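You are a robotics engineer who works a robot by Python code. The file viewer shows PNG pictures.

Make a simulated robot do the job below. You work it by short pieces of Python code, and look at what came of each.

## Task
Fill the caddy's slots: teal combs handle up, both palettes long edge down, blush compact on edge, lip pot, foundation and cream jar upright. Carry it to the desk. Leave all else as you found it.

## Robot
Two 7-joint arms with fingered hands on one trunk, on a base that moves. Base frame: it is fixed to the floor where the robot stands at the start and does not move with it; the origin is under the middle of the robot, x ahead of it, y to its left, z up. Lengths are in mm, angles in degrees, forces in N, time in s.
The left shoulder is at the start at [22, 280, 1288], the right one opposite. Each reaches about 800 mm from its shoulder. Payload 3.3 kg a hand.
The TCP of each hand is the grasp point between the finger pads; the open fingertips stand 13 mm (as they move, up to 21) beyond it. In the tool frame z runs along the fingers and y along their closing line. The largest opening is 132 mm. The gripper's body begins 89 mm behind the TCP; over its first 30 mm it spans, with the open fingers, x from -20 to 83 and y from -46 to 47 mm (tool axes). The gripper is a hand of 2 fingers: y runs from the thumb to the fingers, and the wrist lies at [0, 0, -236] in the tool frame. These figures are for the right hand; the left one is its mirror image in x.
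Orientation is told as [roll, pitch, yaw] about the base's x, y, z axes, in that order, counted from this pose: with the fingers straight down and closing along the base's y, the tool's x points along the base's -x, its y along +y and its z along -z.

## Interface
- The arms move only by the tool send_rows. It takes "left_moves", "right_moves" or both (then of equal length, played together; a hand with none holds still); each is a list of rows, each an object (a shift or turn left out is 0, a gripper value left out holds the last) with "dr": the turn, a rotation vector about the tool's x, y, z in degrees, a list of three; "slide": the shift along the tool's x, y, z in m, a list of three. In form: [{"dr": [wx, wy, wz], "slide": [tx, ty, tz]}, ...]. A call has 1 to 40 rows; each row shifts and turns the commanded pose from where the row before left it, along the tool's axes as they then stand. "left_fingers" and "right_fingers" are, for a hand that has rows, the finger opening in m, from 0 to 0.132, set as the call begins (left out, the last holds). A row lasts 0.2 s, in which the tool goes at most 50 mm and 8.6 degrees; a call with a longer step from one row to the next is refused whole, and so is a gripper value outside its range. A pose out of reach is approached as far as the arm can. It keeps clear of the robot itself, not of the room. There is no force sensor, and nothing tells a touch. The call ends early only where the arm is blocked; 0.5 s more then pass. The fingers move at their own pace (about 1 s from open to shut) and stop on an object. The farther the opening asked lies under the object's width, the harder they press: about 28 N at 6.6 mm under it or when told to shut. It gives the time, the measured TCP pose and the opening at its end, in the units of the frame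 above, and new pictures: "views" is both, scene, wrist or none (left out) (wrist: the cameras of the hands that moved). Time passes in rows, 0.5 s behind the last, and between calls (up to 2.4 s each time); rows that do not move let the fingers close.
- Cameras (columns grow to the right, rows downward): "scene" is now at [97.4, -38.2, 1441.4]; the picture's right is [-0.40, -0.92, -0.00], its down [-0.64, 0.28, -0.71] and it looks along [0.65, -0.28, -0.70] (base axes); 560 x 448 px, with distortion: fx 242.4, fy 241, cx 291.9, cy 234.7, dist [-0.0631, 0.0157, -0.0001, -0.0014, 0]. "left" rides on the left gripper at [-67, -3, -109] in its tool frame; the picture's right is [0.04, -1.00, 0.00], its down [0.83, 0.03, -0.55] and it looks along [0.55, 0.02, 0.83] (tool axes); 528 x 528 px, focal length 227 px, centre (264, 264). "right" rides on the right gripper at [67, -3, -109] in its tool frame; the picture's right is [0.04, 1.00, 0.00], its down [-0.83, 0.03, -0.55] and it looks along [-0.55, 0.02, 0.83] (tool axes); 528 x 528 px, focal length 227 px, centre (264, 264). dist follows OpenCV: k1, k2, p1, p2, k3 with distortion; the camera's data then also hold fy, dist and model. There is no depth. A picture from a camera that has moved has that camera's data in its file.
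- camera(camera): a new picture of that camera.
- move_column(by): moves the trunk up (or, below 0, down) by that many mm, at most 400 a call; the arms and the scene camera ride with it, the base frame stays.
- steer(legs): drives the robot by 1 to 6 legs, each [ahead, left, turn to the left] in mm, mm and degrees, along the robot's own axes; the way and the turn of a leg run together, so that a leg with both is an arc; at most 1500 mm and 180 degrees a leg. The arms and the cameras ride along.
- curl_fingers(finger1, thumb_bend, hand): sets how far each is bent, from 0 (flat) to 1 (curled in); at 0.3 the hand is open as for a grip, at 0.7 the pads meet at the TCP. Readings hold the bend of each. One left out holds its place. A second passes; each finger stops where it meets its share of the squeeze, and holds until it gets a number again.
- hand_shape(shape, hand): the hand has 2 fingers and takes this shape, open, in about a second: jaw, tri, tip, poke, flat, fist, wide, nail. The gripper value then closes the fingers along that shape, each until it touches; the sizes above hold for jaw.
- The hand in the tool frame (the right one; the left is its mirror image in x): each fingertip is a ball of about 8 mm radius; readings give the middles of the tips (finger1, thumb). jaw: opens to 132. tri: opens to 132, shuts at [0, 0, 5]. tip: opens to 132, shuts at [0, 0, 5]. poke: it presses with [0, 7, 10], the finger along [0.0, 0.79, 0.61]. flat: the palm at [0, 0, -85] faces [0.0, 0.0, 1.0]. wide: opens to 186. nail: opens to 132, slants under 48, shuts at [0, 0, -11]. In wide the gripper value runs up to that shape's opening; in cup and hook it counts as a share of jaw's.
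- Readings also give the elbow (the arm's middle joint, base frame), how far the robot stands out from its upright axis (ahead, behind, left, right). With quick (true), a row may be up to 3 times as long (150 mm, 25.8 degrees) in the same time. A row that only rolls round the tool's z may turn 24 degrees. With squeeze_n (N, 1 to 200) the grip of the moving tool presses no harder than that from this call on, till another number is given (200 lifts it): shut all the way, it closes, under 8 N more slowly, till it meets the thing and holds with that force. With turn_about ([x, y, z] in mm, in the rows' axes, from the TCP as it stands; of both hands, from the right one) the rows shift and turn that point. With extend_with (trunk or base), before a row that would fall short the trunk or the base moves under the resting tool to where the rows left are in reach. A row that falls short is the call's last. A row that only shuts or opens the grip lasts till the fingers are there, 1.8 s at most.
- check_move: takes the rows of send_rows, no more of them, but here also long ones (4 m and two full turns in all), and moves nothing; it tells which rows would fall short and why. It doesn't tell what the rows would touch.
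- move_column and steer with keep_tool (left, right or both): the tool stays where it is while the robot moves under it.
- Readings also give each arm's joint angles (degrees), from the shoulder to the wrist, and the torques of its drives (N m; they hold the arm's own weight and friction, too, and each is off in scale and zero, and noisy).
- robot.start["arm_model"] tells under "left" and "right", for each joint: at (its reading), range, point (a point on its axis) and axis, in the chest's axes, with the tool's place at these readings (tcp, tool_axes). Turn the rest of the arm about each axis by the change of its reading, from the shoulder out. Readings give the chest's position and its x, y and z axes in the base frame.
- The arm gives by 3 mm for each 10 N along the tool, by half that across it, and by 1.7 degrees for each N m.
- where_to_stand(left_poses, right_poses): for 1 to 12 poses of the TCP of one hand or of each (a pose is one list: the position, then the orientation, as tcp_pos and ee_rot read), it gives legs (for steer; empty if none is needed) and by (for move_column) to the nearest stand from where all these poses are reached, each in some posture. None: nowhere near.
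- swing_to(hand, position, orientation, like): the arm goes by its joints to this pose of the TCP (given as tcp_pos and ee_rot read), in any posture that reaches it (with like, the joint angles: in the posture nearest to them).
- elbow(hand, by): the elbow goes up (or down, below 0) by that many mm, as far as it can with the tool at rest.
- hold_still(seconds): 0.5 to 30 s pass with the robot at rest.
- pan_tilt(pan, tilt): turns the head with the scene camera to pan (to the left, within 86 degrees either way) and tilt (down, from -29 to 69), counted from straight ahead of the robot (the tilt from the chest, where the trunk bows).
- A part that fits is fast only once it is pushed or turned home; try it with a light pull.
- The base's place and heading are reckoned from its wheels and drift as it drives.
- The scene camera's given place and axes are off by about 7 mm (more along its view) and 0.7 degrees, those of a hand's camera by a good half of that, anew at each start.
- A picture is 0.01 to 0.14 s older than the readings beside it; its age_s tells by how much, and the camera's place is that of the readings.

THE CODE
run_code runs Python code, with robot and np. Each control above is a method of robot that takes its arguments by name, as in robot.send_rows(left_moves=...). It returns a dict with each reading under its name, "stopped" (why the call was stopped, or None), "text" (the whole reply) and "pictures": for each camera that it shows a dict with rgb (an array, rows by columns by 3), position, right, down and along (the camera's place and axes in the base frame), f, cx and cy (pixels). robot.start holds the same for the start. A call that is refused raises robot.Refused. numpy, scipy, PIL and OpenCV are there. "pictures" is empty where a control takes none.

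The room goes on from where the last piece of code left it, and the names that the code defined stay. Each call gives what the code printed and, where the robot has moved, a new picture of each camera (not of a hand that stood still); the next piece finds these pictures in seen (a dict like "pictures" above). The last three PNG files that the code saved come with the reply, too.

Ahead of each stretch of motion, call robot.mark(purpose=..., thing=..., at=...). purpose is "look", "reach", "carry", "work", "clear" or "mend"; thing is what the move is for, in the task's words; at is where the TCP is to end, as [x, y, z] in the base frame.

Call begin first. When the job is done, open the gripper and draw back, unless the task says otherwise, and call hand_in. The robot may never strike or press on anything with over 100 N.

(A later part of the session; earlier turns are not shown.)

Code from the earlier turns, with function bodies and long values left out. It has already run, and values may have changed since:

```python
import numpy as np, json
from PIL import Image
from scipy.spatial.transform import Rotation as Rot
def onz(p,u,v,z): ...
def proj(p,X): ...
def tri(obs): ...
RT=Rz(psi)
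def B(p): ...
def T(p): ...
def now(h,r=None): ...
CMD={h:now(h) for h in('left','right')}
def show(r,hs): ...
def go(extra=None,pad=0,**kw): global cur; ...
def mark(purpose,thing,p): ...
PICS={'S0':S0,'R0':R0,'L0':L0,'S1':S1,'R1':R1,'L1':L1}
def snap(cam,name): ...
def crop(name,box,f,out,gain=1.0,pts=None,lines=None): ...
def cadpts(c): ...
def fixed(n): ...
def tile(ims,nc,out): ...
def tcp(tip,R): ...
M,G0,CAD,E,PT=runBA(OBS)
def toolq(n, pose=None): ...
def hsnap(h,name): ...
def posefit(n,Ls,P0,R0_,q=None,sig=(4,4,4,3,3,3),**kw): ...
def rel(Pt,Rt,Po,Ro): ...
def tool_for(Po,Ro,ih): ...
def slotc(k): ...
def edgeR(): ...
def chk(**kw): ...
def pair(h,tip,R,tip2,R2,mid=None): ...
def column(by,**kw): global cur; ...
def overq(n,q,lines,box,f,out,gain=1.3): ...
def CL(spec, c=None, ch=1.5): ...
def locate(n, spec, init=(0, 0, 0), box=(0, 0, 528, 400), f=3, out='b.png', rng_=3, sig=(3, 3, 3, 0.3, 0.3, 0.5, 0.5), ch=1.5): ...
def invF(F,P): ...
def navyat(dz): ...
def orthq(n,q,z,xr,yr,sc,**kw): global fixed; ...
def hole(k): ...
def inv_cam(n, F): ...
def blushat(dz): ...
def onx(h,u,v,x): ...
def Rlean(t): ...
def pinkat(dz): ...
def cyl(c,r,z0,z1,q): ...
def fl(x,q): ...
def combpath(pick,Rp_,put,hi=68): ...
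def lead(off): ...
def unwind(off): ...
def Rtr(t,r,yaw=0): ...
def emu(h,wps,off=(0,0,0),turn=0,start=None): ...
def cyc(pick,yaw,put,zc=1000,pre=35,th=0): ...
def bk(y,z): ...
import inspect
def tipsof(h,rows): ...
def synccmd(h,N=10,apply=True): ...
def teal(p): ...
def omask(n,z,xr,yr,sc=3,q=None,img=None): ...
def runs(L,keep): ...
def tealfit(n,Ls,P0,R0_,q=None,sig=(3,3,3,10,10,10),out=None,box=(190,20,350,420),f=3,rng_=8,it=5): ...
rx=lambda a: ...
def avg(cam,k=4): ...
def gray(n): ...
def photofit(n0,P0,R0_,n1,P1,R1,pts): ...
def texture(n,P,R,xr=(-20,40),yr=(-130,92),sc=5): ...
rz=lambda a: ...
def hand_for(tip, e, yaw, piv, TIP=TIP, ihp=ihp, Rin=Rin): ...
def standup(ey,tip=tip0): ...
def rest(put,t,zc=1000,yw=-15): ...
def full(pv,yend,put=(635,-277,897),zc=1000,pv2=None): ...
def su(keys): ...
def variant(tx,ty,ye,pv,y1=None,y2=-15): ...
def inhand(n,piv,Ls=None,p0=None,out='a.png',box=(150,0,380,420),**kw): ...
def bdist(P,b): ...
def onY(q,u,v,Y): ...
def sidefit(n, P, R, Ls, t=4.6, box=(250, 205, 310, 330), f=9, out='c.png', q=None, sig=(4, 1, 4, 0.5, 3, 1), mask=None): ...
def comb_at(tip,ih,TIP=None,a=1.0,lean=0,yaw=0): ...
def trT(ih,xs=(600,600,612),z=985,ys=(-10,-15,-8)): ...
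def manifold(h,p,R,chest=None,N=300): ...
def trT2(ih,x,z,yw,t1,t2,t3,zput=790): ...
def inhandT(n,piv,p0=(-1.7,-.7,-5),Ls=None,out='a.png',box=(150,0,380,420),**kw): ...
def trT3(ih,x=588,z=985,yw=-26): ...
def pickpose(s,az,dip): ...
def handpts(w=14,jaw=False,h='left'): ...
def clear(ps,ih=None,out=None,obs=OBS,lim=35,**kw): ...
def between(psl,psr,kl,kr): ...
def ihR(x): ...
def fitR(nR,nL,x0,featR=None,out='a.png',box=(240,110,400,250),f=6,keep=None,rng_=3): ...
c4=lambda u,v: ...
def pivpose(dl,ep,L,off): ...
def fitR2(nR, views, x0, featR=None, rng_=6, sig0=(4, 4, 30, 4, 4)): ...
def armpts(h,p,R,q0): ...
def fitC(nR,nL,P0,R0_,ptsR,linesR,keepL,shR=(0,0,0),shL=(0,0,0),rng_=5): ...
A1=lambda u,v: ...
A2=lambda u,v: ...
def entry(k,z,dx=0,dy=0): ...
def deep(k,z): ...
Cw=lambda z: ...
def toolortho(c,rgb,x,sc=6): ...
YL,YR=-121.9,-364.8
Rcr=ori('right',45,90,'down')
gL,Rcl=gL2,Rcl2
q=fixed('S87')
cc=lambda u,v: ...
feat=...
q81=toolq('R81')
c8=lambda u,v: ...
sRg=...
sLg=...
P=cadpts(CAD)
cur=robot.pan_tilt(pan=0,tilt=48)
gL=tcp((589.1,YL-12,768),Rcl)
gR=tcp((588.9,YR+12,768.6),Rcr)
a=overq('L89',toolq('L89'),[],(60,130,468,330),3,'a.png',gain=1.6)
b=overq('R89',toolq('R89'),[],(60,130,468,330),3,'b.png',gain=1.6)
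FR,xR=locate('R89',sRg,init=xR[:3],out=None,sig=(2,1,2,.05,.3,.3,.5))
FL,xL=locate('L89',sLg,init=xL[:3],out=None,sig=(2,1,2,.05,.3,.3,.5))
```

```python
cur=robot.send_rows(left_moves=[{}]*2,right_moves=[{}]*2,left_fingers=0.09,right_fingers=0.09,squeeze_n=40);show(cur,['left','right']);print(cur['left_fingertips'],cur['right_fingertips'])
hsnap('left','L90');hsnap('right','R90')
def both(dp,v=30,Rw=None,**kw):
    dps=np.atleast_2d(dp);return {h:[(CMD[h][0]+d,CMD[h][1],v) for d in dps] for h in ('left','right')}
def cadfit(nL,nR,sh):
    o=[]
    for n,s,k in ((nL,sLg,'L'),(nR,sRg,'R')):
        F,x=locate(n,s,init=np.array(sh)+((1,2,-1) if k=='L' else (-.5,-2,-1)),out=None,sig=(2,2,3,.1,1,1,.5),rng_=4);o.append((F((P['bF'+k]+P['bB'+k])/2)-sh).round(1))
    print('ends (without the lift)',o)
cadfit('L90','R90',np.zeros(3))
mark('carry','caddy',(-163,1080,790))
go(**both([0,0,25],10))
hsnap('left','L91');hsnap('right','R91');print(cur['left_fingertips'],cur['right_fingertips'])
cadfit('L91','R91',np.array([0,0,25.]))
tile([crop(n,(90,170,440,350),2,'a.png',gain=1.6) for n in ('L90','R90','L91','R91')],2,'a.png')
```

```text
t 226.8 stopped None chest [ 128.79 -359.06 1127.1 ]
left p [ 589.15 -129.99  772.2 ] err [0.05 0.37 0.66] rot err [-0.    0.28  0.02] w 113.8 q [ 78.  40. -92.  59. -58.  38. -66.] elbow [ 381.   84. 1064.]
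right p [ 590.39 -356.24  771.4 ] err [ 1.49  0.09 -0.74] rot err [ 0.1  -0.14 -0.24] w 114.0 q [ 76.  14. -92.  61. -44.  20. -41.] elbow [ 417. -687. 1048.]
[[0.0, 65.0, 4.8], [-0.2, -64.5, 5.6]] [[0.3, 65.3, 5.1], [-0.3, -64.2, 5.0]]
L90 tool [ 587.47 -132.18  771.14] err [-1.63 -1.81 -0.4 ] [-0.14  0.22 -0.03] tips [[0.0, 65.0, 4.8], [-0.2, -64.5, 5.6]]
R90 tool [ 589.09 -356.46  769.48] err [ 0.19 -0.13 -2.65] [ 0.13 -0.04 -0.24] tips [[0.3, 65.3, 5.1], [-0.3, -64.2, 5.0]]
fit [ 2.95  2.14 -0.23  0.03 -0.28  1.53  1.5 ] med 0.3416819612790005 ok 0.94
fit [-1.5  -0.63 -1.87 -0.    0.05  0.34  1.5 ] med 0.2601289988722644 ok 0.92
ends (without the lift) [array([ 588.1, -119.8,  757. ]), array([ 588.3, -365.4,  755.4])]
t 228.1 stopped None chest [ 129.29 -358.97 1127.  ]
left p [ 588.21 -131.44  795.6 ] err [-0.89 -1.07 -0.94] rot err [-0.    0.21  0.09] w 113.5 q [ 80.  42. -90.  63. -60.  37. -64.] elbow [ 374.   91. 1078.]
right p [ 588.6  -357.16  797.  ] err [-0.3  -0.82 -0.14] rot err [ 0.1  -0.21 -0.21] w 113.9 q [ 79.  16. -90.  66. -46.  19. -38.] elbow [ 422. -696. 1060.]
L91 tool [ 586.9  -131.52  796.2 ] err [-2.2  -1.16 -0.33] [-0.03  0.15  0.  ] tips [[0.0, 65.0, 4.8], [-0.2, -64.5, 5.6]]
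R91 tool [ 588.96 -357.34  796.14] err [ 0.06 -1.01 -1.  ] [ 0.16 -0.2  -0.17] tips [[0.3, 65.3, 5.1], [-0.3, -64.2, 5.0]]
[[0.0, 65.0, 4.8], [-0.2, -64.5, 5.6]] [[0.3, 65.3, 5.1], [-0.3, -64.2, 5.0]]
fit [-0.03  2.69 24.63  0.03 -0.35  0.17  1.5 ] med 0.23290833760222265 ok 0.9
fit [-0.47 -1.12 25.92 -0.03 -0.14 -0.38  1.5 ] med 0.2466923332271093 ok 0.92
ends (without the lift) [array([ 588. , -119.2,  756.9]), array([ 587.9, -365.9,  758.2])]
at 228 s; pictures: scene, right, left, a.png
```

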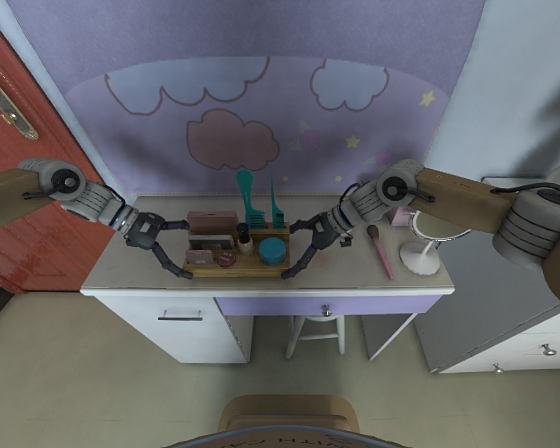

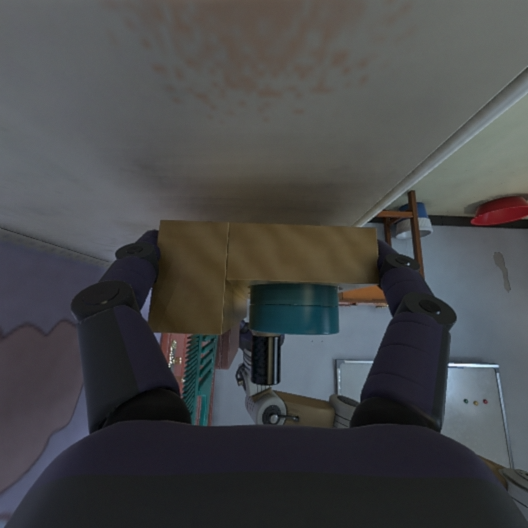

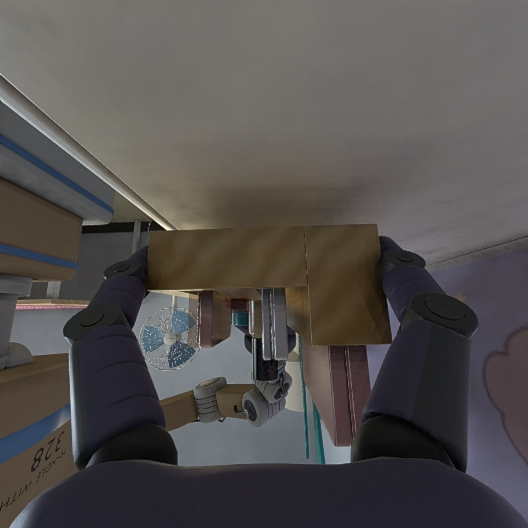

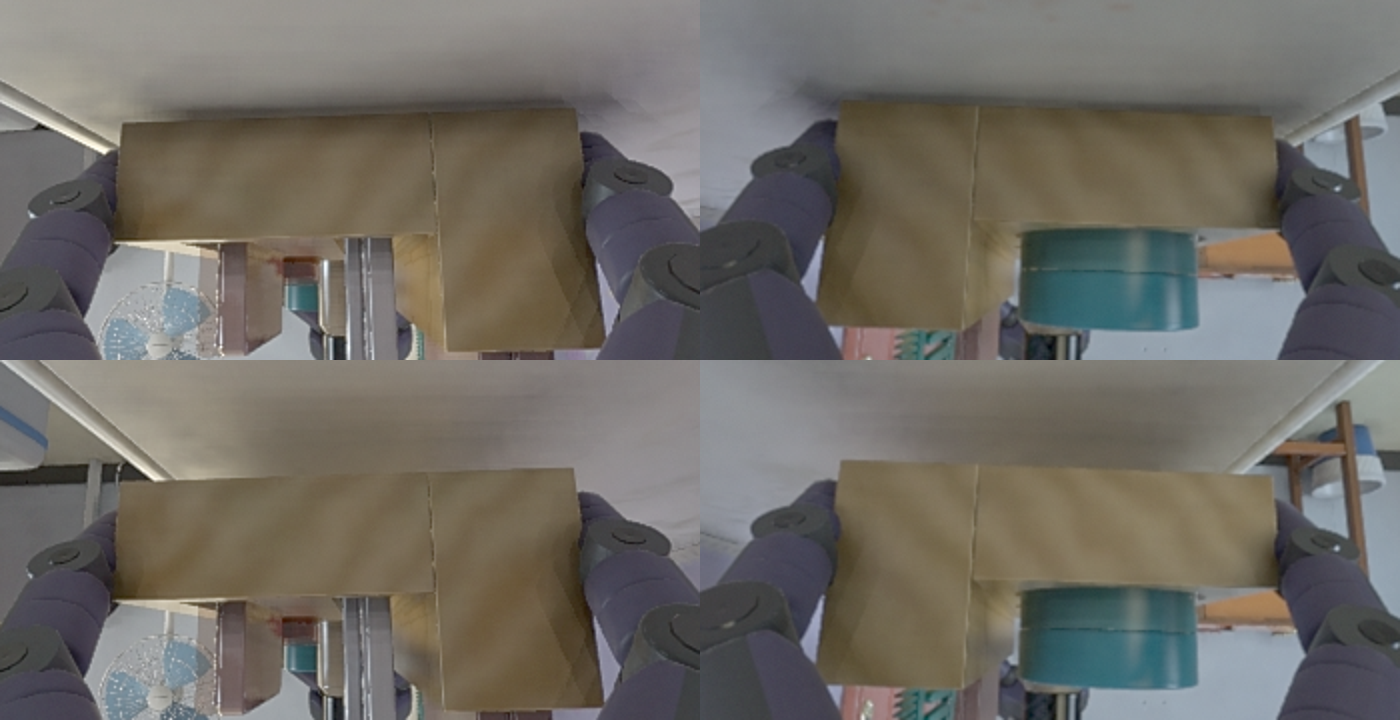

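```python
q0=fixed('L0');print('base front/side at the start',[onz(q0,u/2,v/2,z).round() for u,v,z in ((522,277,10),(522,283,60),(407,320,250),(636,320,250))])
q0=fixed('R0');print([onz(q0,u/2,v/2,z).round() for u,v,z in ((596,100,30),(596,100,250),(760,247,30),(760,247,250))])
ax=T(np.r_[cur['robot x, y, heading'][:2],0]);hd=cur['robot x, y, heading'][2]+21.4;print('axis',ax,hd,cur['stands out'])
G=rz(90);Cn=np.array([588.6,-243.4,0]);Cd=np.array([-200,1050,0.])
def R2e(R): 
    return [float(x) for x in Rot.from_matrix(RT@R@np.diag([-1,1,-1.])).as_euler('xyz',degrees=True)]
print(R2e(CMD['left'][1]),cur['left_ee_rot'])
poses={h:[[float(x) for x in B(G@(CMD[h][0]-Cn)+Cd+[0,0,dz])]+R2e(G@CMD[h][1]) for dz in (-8,60)] for h in CMD}
r=robot.where_to_stand(left_poses=poses['left'],right_poses=poses['right']);print(r['text'])
chk(**both([[0,0,55],[-125,0,80]],30))
```

```text
base front/side at the start [array([255.,  -9.,  10.]), array([246.,  -9.,  60.]), array([206., 223., 250.]), array([ 188., -237.,  250.])]
[array([  60., -255.,   30.]), array([  98., -279.,  250.]), array([257.,  94.,  30.]), array([254.,  -4., 250.])]
axis [ 114.91 -360.64    0.  ] -0.5 [553.0, 305.0, 517.0, 393.0]
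[1.2722218725854067e-14, 45.00000000000003, 68.6] [0.3, 45.0, 68.9]
legs: [[-300.0, 900.0, 0.0], [0.0, 0.0, 90.0]]
by: -200.0
8 rows: ok
at 228 s; pictures: scene
```

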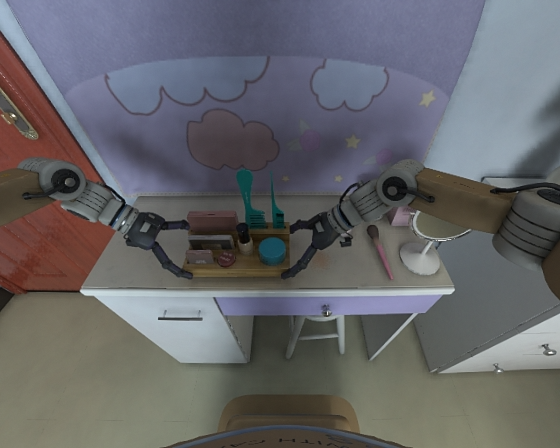

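```python
go(**both([[0,0,50],[-125,0,80]],26))
hsnap('left','L92');hsnap('right','R92');cadfit('L92','R92',np.array([-125,0,105.]))
print(cur['stands out'])
```

```text
t 230.2 stopped None chest [ 126.35 -360.23 1128.9 ]
left p [ 461.88 -129.18  878.1 ] err [-2.22  1.19  1.56] rot err [0.1  0.14 0.16] w 113.4 q [ 77.  70. -74. 113. -60.  27. -40.] elbow [ 268.  178. 1100.]
right p [ 463.49 -354.74  877.6 ] err [-0.41  1.6   0.46] rot err [-0.1  -0.07 -0.07] w 113.8 q [ 80.  30. -79. 112. -54.  -1. -12.] elbow [ 402. -763. 1072.]
L92 tool [ 461.66 -130.72  878.71] err [-2.44 -0.36  2.17] [-0.03  0.34 -0.01] tips [[0.0, 65.0, 4.8], [-0.2, -64.5, 5.6]]
R92 tool [ 463.96 -356.05  878.09] err [0.06 0.28 0.95] [-0.1  -0.09 -0.02] tips [[0.3, 65.3, 5.1], [-0.3, -64.2, 5.0]]
fit [-125.12    2.41   98.7     2.95   -0.33   -0.15    1.5 ] med 0.24432334734072142 ok 0.98
fit [-125.12   -1.2   106.18   -0.04    0.18   -0.55    1.5 ] med 0.2297716913249888 ok 0.9
ends (without the lift) [array([ 588.6, -118.1,  757.1]), array([ 587.8, -366. ,  758.5])]
[427.0, 305.0, 613.0, 459.0]
at 230 s; pictures: scene, right, left
```

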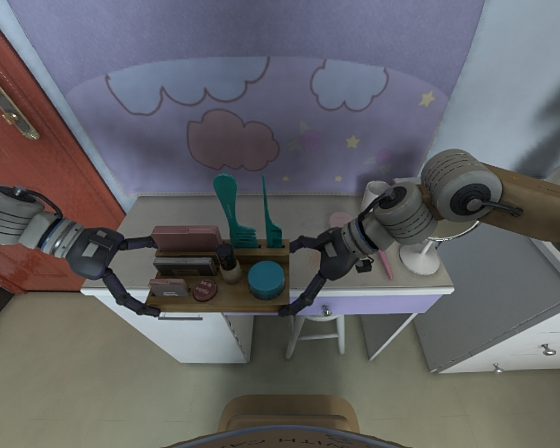

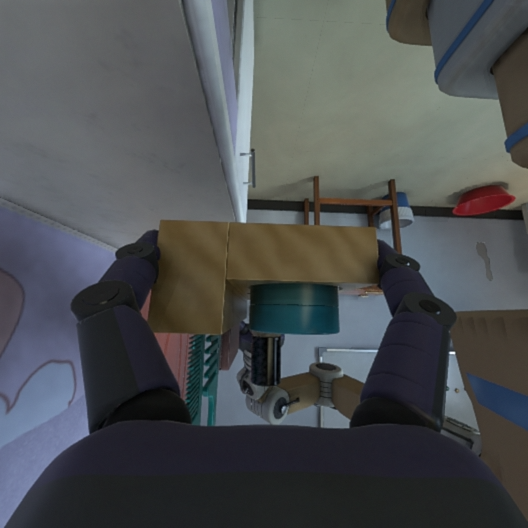

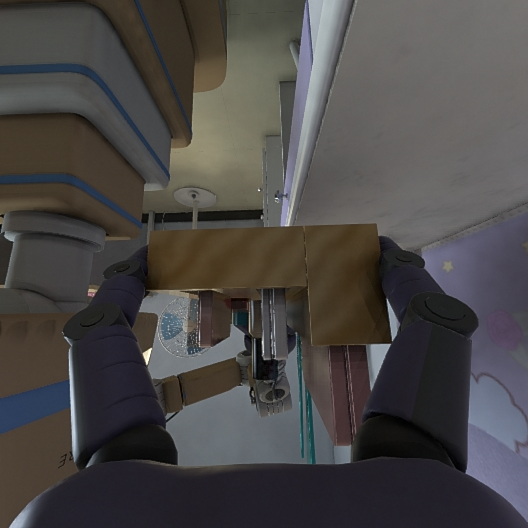

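```python
cur=robot.steer(legs=[[-130,0,0],[0,310,90.5],[400,0,0]]);print(cur['time_s'],cur['stopped'],cur['robot x, y, heading'])
ax=T(np.r_[cur['robot x, y, heading'][:2],0]);hd=cur['robot x, y, heading'][2]+21.4;print('axis',ax,hd)
for h in CMD: print(h,now(h)[0],cur[h+'_gripper_width'],cur[h+'_fingertips'])
snap('scene','S93');snap('left','L93');snap('right','R93')
Image.fromarray(PICS['S93']['rgb']).resize((1120,896),Image.BICUBIC).save('a.png')
tile([crop(n,(90,170,440,350),2,'b.png',gain=1.6) for n in ('L92','R92','L93','R93')],2,'b.png')
```

```text
238.1 None [-112.6, 299.3, 68.2]
axis [-214.04  237.58    0.  ] 89.6
left [-441.86  584.58  877.2 ] 113.2 [[0.0, 65.0, 4.8], [-0.8, -64.0, 5.5]]
right [-215.62  585.82  877.8 ] 113.3 [[0.3, 65.3, 5.1], [-0.3, -64.2, 5.0]]
at 238 s; pictures: scene, right, left, a.png, b.png
```

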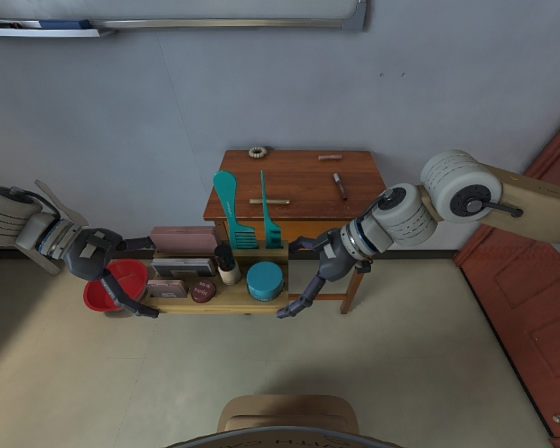

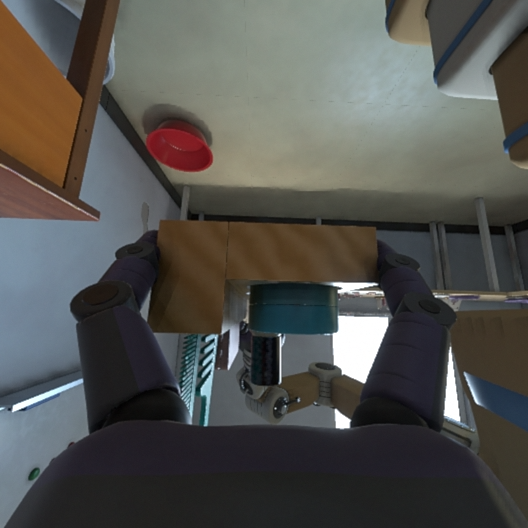

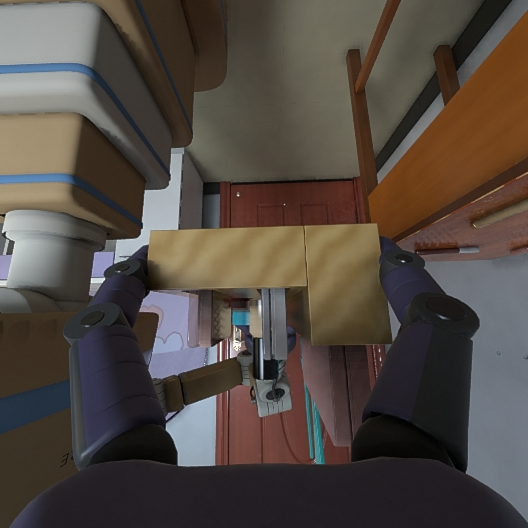

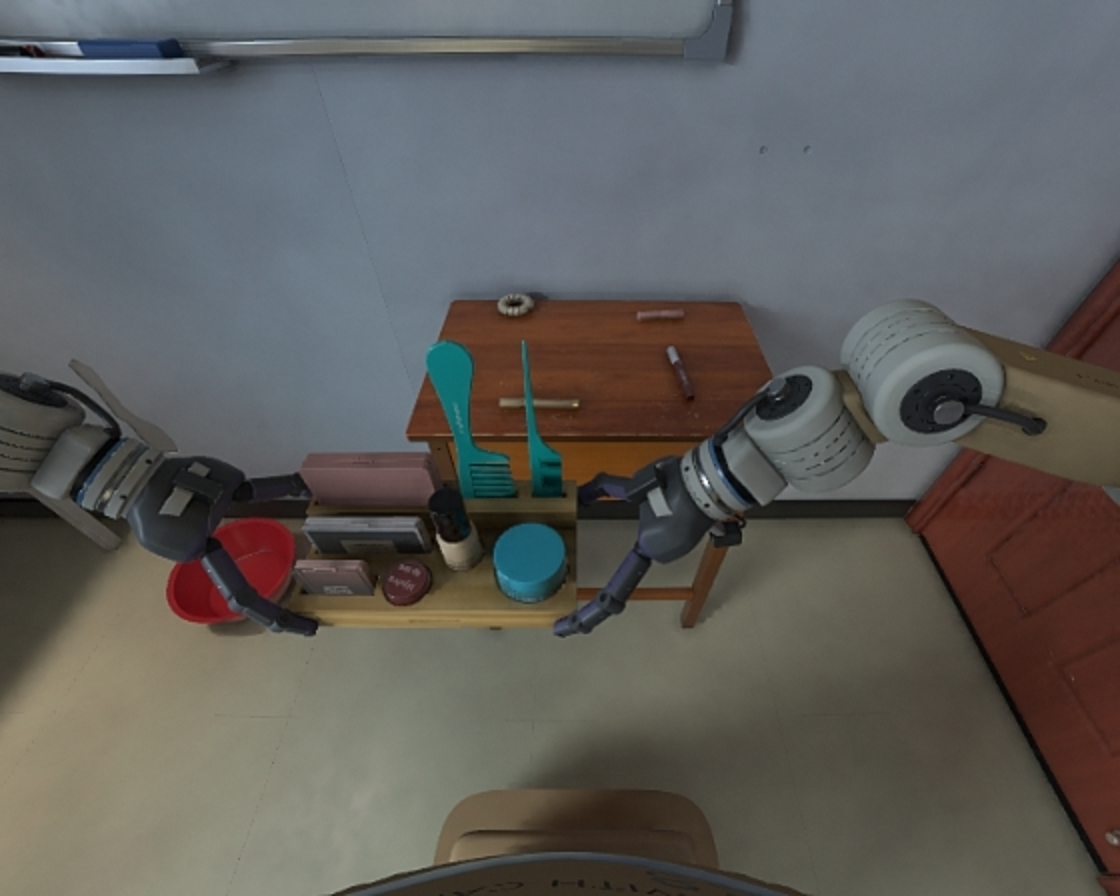

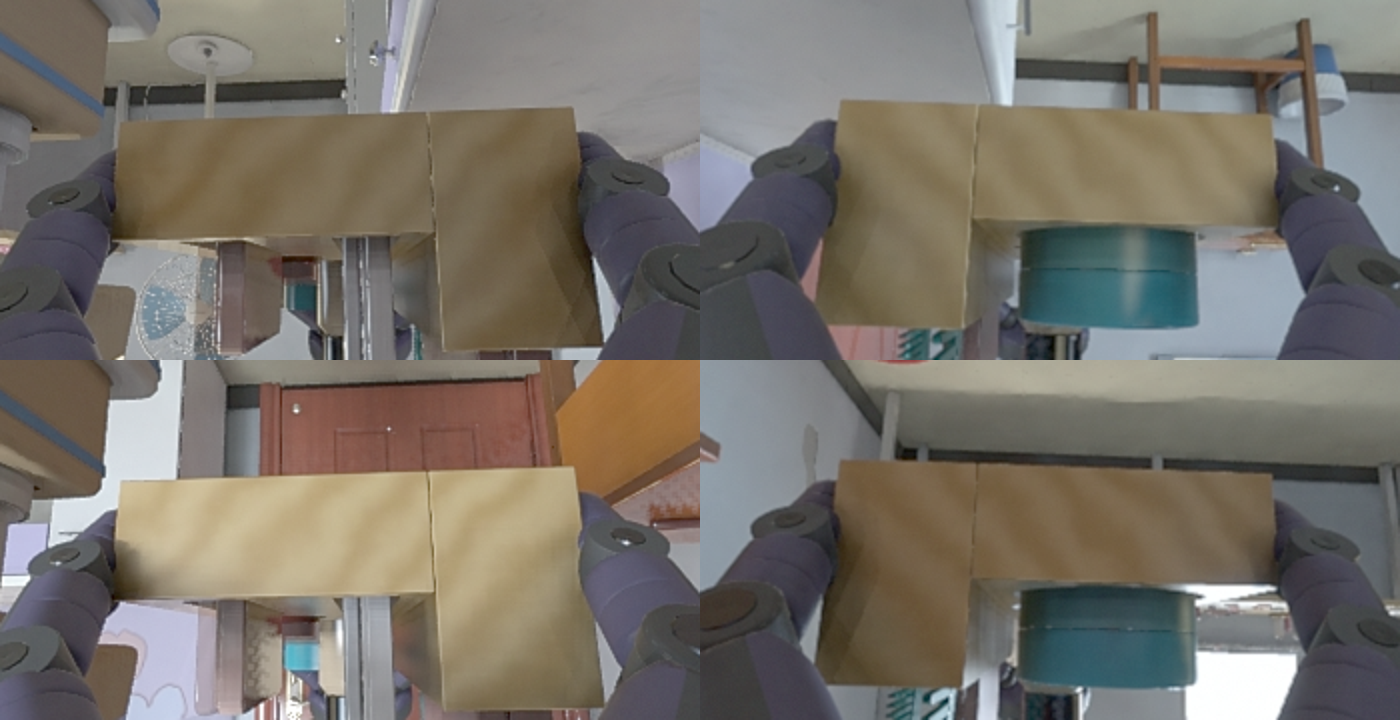

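```python
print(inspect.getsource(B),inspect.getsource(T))
RT_van=RT.copy();CMD_van={h:(CMD[h][0].copy(),CMD[h][1].copy()) for h in CMD}
RT=RT_van@rz(90)
print(T(B([1,2,3.])),B([1,0,0.]))
for h in CMD: CMD[h]=now(h);synccmd(h)
ax=T(np.r_[cur['robot x, y, heading'][:2],0]);hd=cur['robot x, y, heading'][2]+21.4-90;print('axis',ax,hd,CMD)
a=crop('S93',(195,135,395,235),6,'a.png',gain=1.4)
crop('R93',(0,130,130,240),8,'b.png',gain=1.5);crop('L93',(380,150,528,280),7,'c.png',gain=1.4)
```

```text
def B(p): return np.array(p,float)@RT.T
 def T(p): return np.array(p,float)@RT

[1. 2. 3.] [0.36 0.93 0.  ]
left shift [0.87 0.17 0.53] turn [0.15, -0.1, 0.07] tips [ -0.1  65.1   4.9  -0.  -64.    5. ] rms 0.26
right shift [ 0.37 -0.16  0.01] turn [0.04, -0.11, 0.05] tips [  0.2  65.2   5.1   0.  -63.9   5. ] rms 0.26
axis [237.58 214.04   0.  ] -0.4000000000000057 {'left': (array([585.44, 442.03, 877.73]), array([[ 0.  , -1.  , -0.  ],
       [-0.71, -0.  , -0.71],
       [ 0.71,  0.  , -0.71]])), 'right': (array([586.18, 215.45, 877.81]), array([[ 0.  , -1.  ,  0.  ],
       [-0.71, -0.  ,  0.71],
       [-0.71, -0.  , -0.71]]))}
at 238 s; pictures: scene, a.png, b.png, c.png
```

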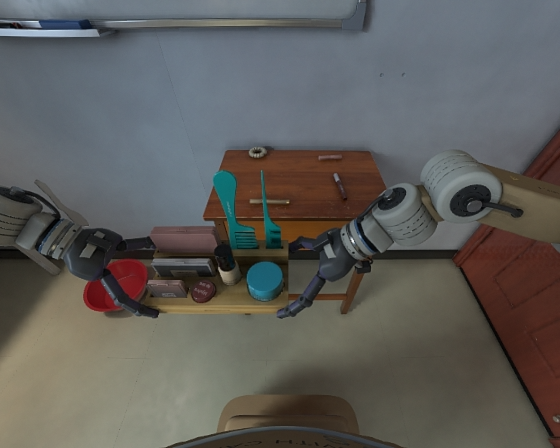

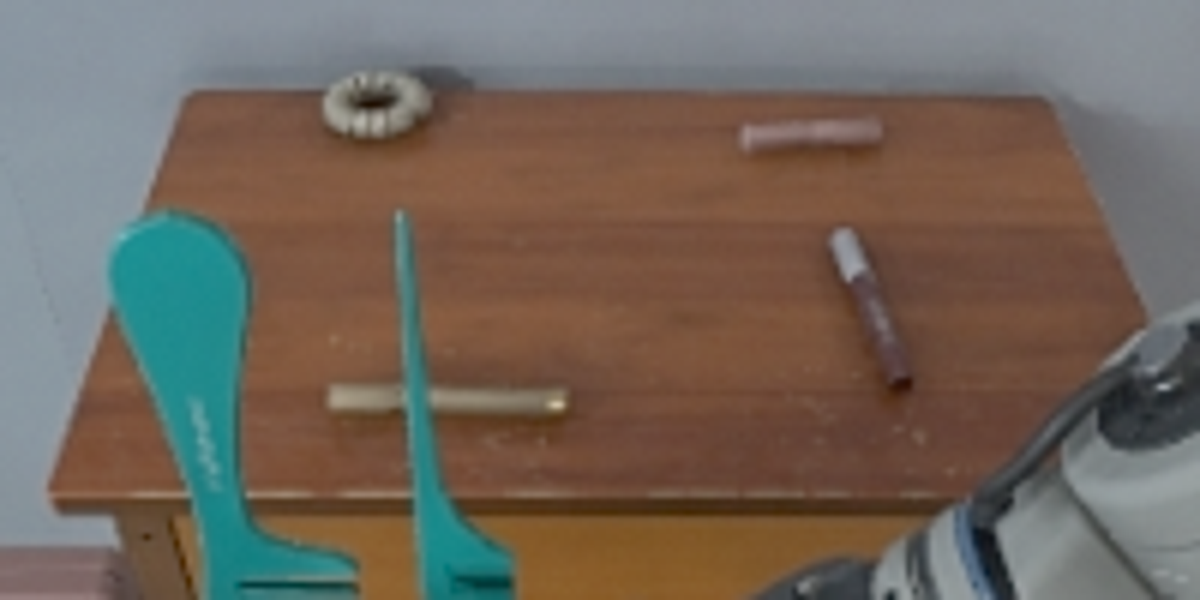

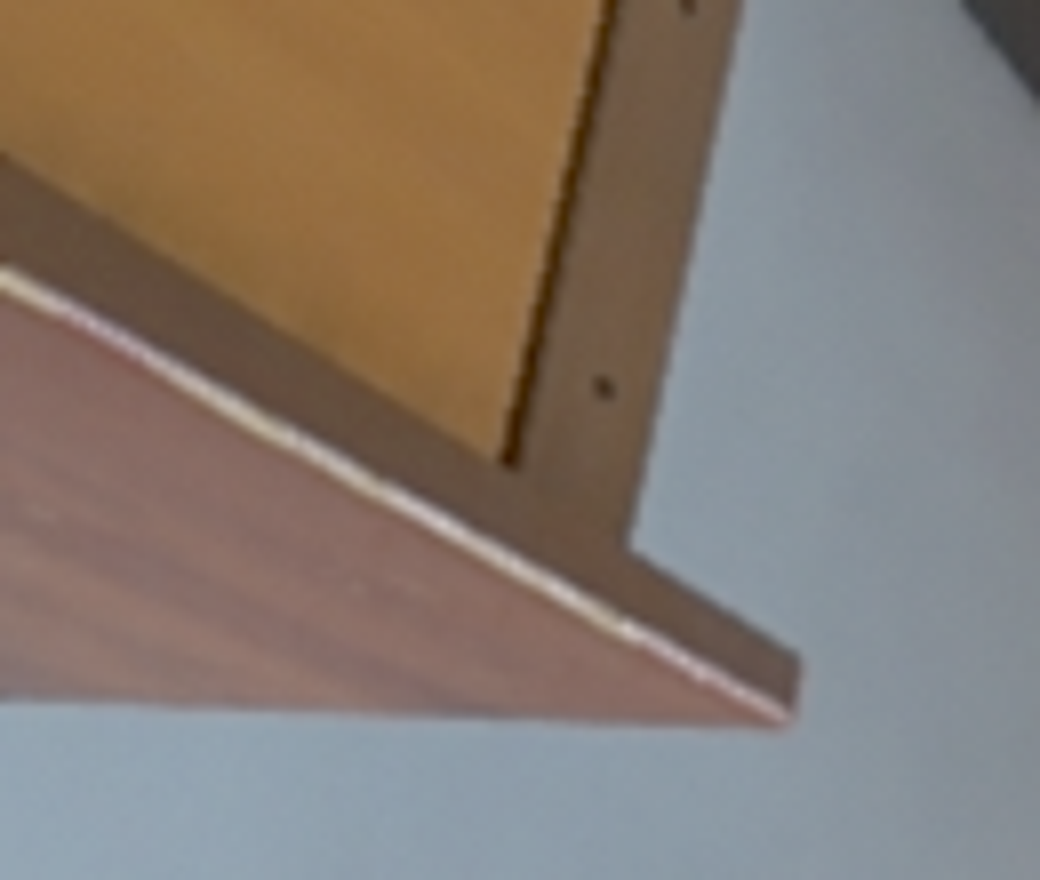

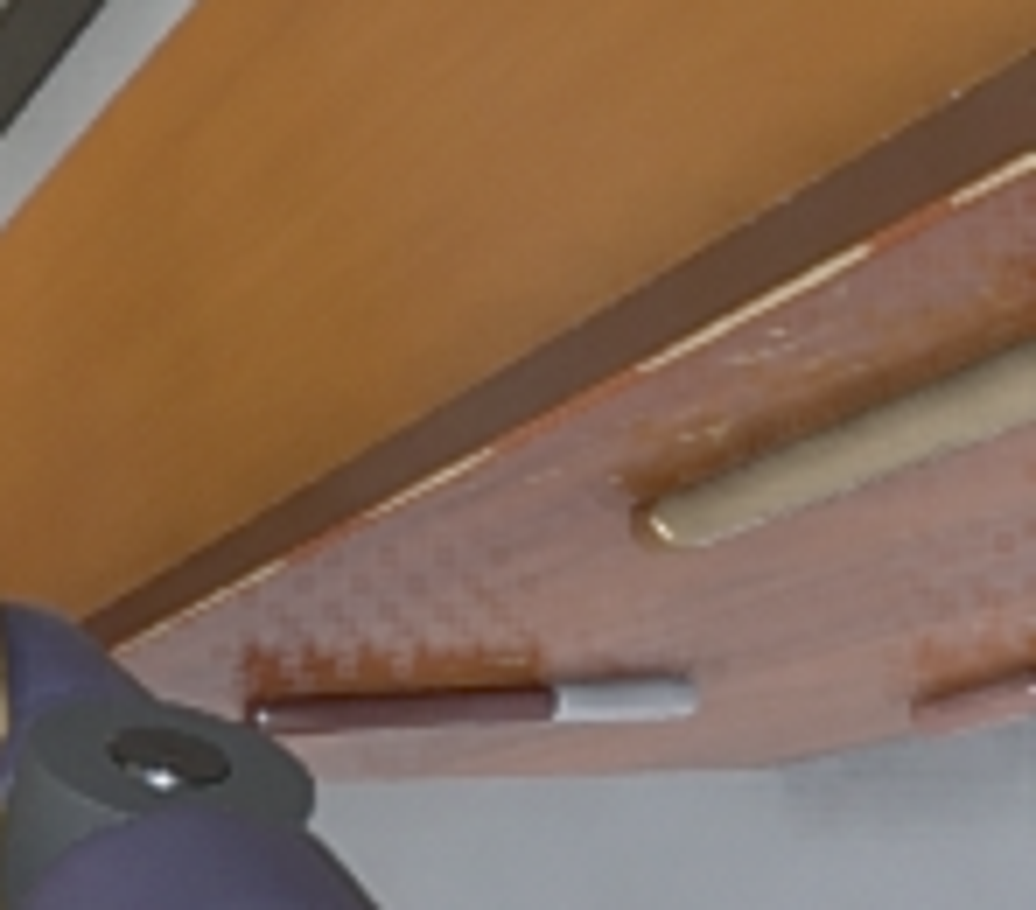

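```python
for n,h in (('L93','left'),('R93','right')): PICS[n]['cmd']=(CMD[h][0].copy(),CMD[h][1].copy())
qS,qL,qR=fixed('S93'),toolq('L93'),toolq('R93')
s6=lambda u,v:(195+u/6-.5,135+v/6-.5);r8=lambda u,v:(u/8-.5,130+v/8-.5);l7=lambda u,v:(380+u/7-.5,150+v/7-.5)
for nm,o in dict(FLtop=[(qS,*s6(46,494)),(qR,*r8(800,729))],screw=[(qS,*s6(148,537)),(qR,*r8(603,387))],masc=[(qS,*s6(566,402)),(qL,*l7(655,524))],pencap=[(qS,*s6(856,277)),(qL,*l7(555,703))],penend=[(qS,*s6(902,383)),(qL,*l7(255,712))]).items():
    X,r_=tri(o);print(nm,T(X).round(1),r_)
im=orthq('S93',qS,775,(820,1280),(-160,500),1.8,grid=20,name='a.png')
print('leg foot',T(onz(qS,688/2,627/2,0)).round(),'bar',T(onz(qS,630/2,594/2,170)).round())
```

```text
FLtop [863.3 463.9 769.8] [0.1, 0.1]
screw [890.2 430.9 711.1] [0.1, 0.1]
masc [924.2 207.5 776.1] [0.3, 0.3]
pencap [1033.8   42.2  777.2] [0.2, 0.2]
penend [943.5  29.4 774. ] [0.0, 0.0]
leg foot [891. -96.   0.] bar [907.  77. 170.]
at 238 s; pictures: a.png
```

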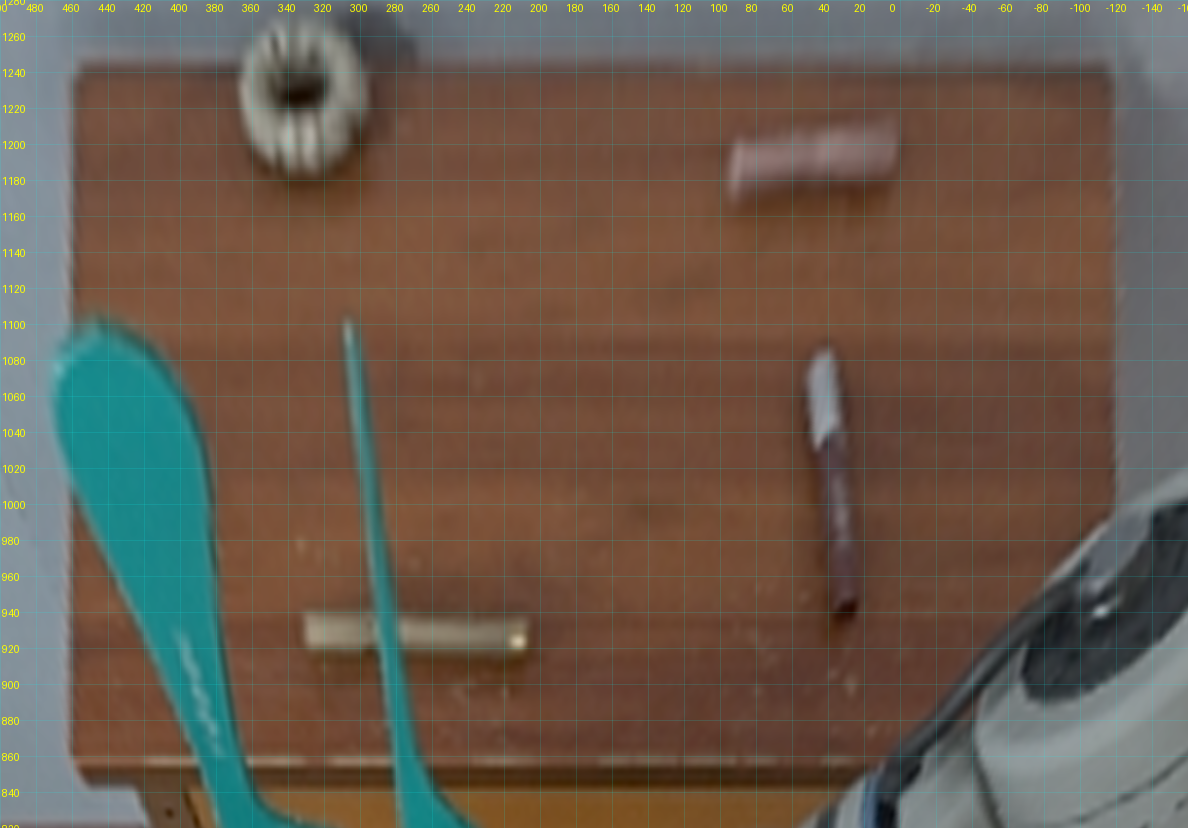

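```python
mark('carry','caddy',(1040,215,786))
cur=robot.steer(legs=[[302,0,0]]);print(cur['time_s'],cur['stopped'],cur['robot x, y, heading'])
for h in CMD: CMD[h]=now(h);synccmd(h)
ax=T(np.r_[cur['robot x, y, heading'][:2],0]);hd=cur['robot x, y, heading'][2]+21.4-90;print('axis',ax,hd,CMD['left'][0],CMD['right'][0])
snap('scene','S94');hsnap('left','L94');hsnap('right','R94')
orthq('S94',fixed('S94'),770,(820,1280),(-160,500),1.8,grid=20,name='a.png')
tile([crop(n,(90,170,440,350),2,'b.png',gain=1.6) for n in ('L92','R92','L94','R94')],2,'b.png')
mid=(CMD['left'][0]+CMD['right'][0])/2;d=np.array([1040,215,0])-mid;d[2]=0;print(d)
chk(**both([d*.85+[0,0,-15],d+[0,0,-60],d+[0,0,-96]]))
```

```text
240.7 None [3.4, 579.0, 67.6]
left shift [ 0.77 -0.08 -0.35] turn [0.04, -0.16, 0.15] tips [  0.1  65.2   5.    0.  -64.8   5. ] rms 0.25
right shift [-1.08  0.65 -0.04] turn [0.03, -0.11, -0.01] tips [  0.1  65.1   5.1  -0.1 -63.9   4.9] rms 0.26
axis [540.32 208.1    0.  ] -1.0 [889.91 435.58 877.95] [889.4  209.25 877.56]
L94 tool [888.4  435.66 878.05] err [-1.51  0.08  0.1 ] [-0.12  0.12  0.01] tips [[0.0, 65.0, 4.8], [-0.1, -65.2, 4.9]]
R94 tool [889.45 209.84 876.83] err [ 0.05  0.59 -0.73] [-0.02  0.08 -0.  ] tips [[0.3, 65.3, 5.1], [-0.3, -64.2, 5.0]]
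[ 150.34 -107.42    0.  ]
10 rows: ok
at 241 s; pictures: scene, right, left, a.png, b.png
```

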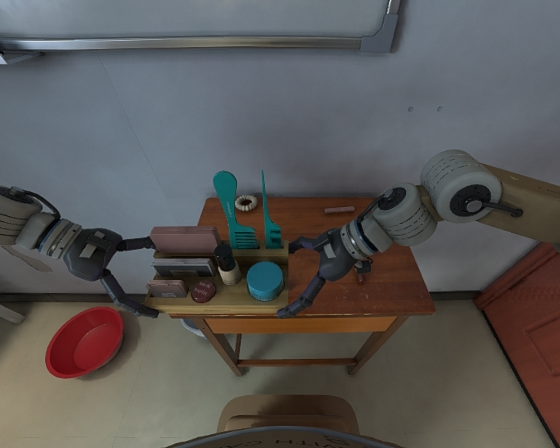

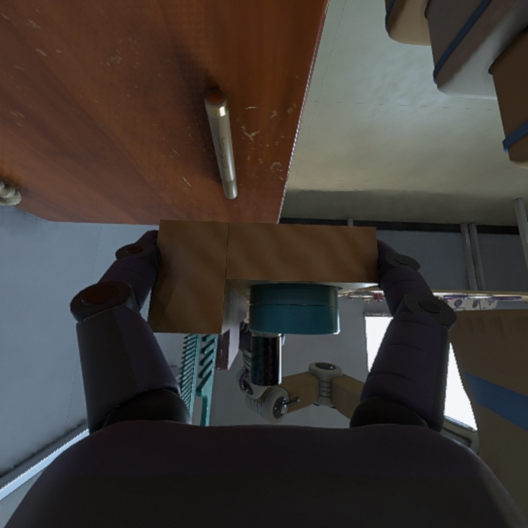

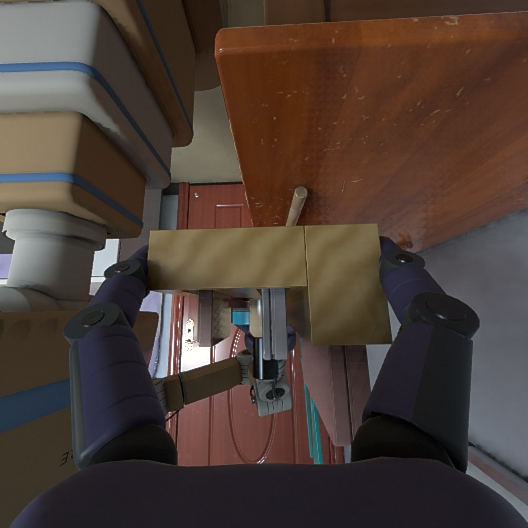

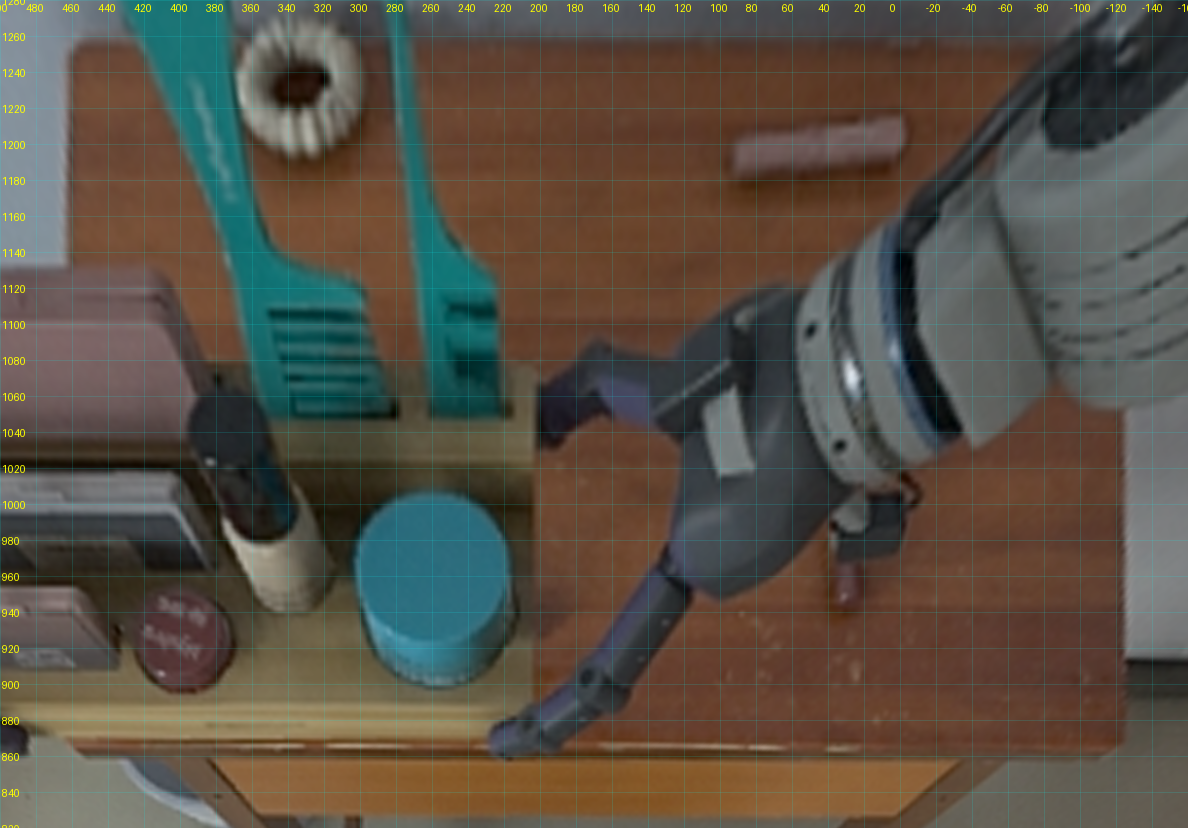

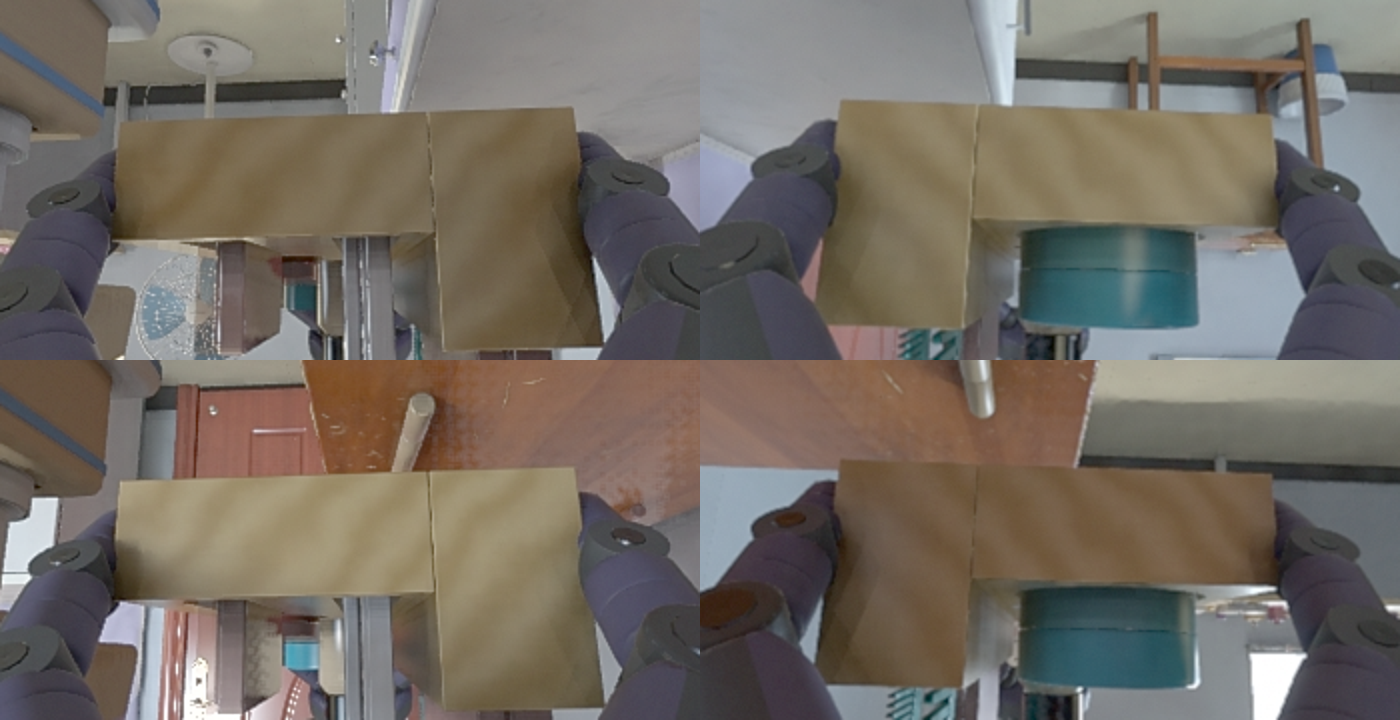

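```python
qL,qR=toolq('L94'),toolq('R94')
X,r_=tri([(qL,218,31),(fixed('S94'),*proj(fixed('S94'),B([864,464,770]))[0])]);print('corner',T(X),r_,T(onz(qL,218,31,770)))
print('mascara',T(onz(qL,300.5,192,777)),T(onz(qR,216,97,777)),T(onz(qR,229,192,777)))
go(**both([d*.8+[0,0,-12],d+[0,0,-50],d+[0,0,-78]],27))
hsnap('left','L95');hsnap('right','R95');snap('scene','S95')
Image.fromarray(PICS['S95']['rgb']).crop((150,140,450,340)).resize((1200,800),Image.BICUBIC).save('a.png')
```

```text
corner [868.65 467.7  761.89] [1.3, 1.3] [871.11 472.09 770.  ]
mascara [929.78 325.59 777.  ] [924.42 205.21 777.  ] [931.06 326.37 777.  ]
t 243.8 stopped None chest [ 553.66  205.59 1129.1 ]
left p [1040.83  328.42  800.  ] err [0.57 0.25 0.05] rot err [0.05 0.16 0.15] w 113.1 q [ 79.  29. -86.  59. -58.  30. -55.] elbow [ 835.  595. 1067.]
right p [1040.82  102.33  799.1 ] err [ 1.08  0.49 -0.46] rot err [-0.03  0.04  0.04] w 113.0 q [ 81.  24. -92.  57. -52.  32. -51.] elbow [ 833. -170. 1072.]
L95 tool [1039.55  328.81  800.6 ] err [-0.7   0.64  0.64] [-0.05  0.18 -0.01] tips [[0.0, 65.0, 4.8], [0.3, -64.2, 5.2]]
R95 tool [1040.78  102.39  799.19] err [ 1.03  0.56 -0.37] [-0.09  0.13  0.08] tips [[0.3, 65.3, 5.1], [-0.3, -64.2, 5.0]]
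at 244 s; pictures: scene, right, left, a.png
```

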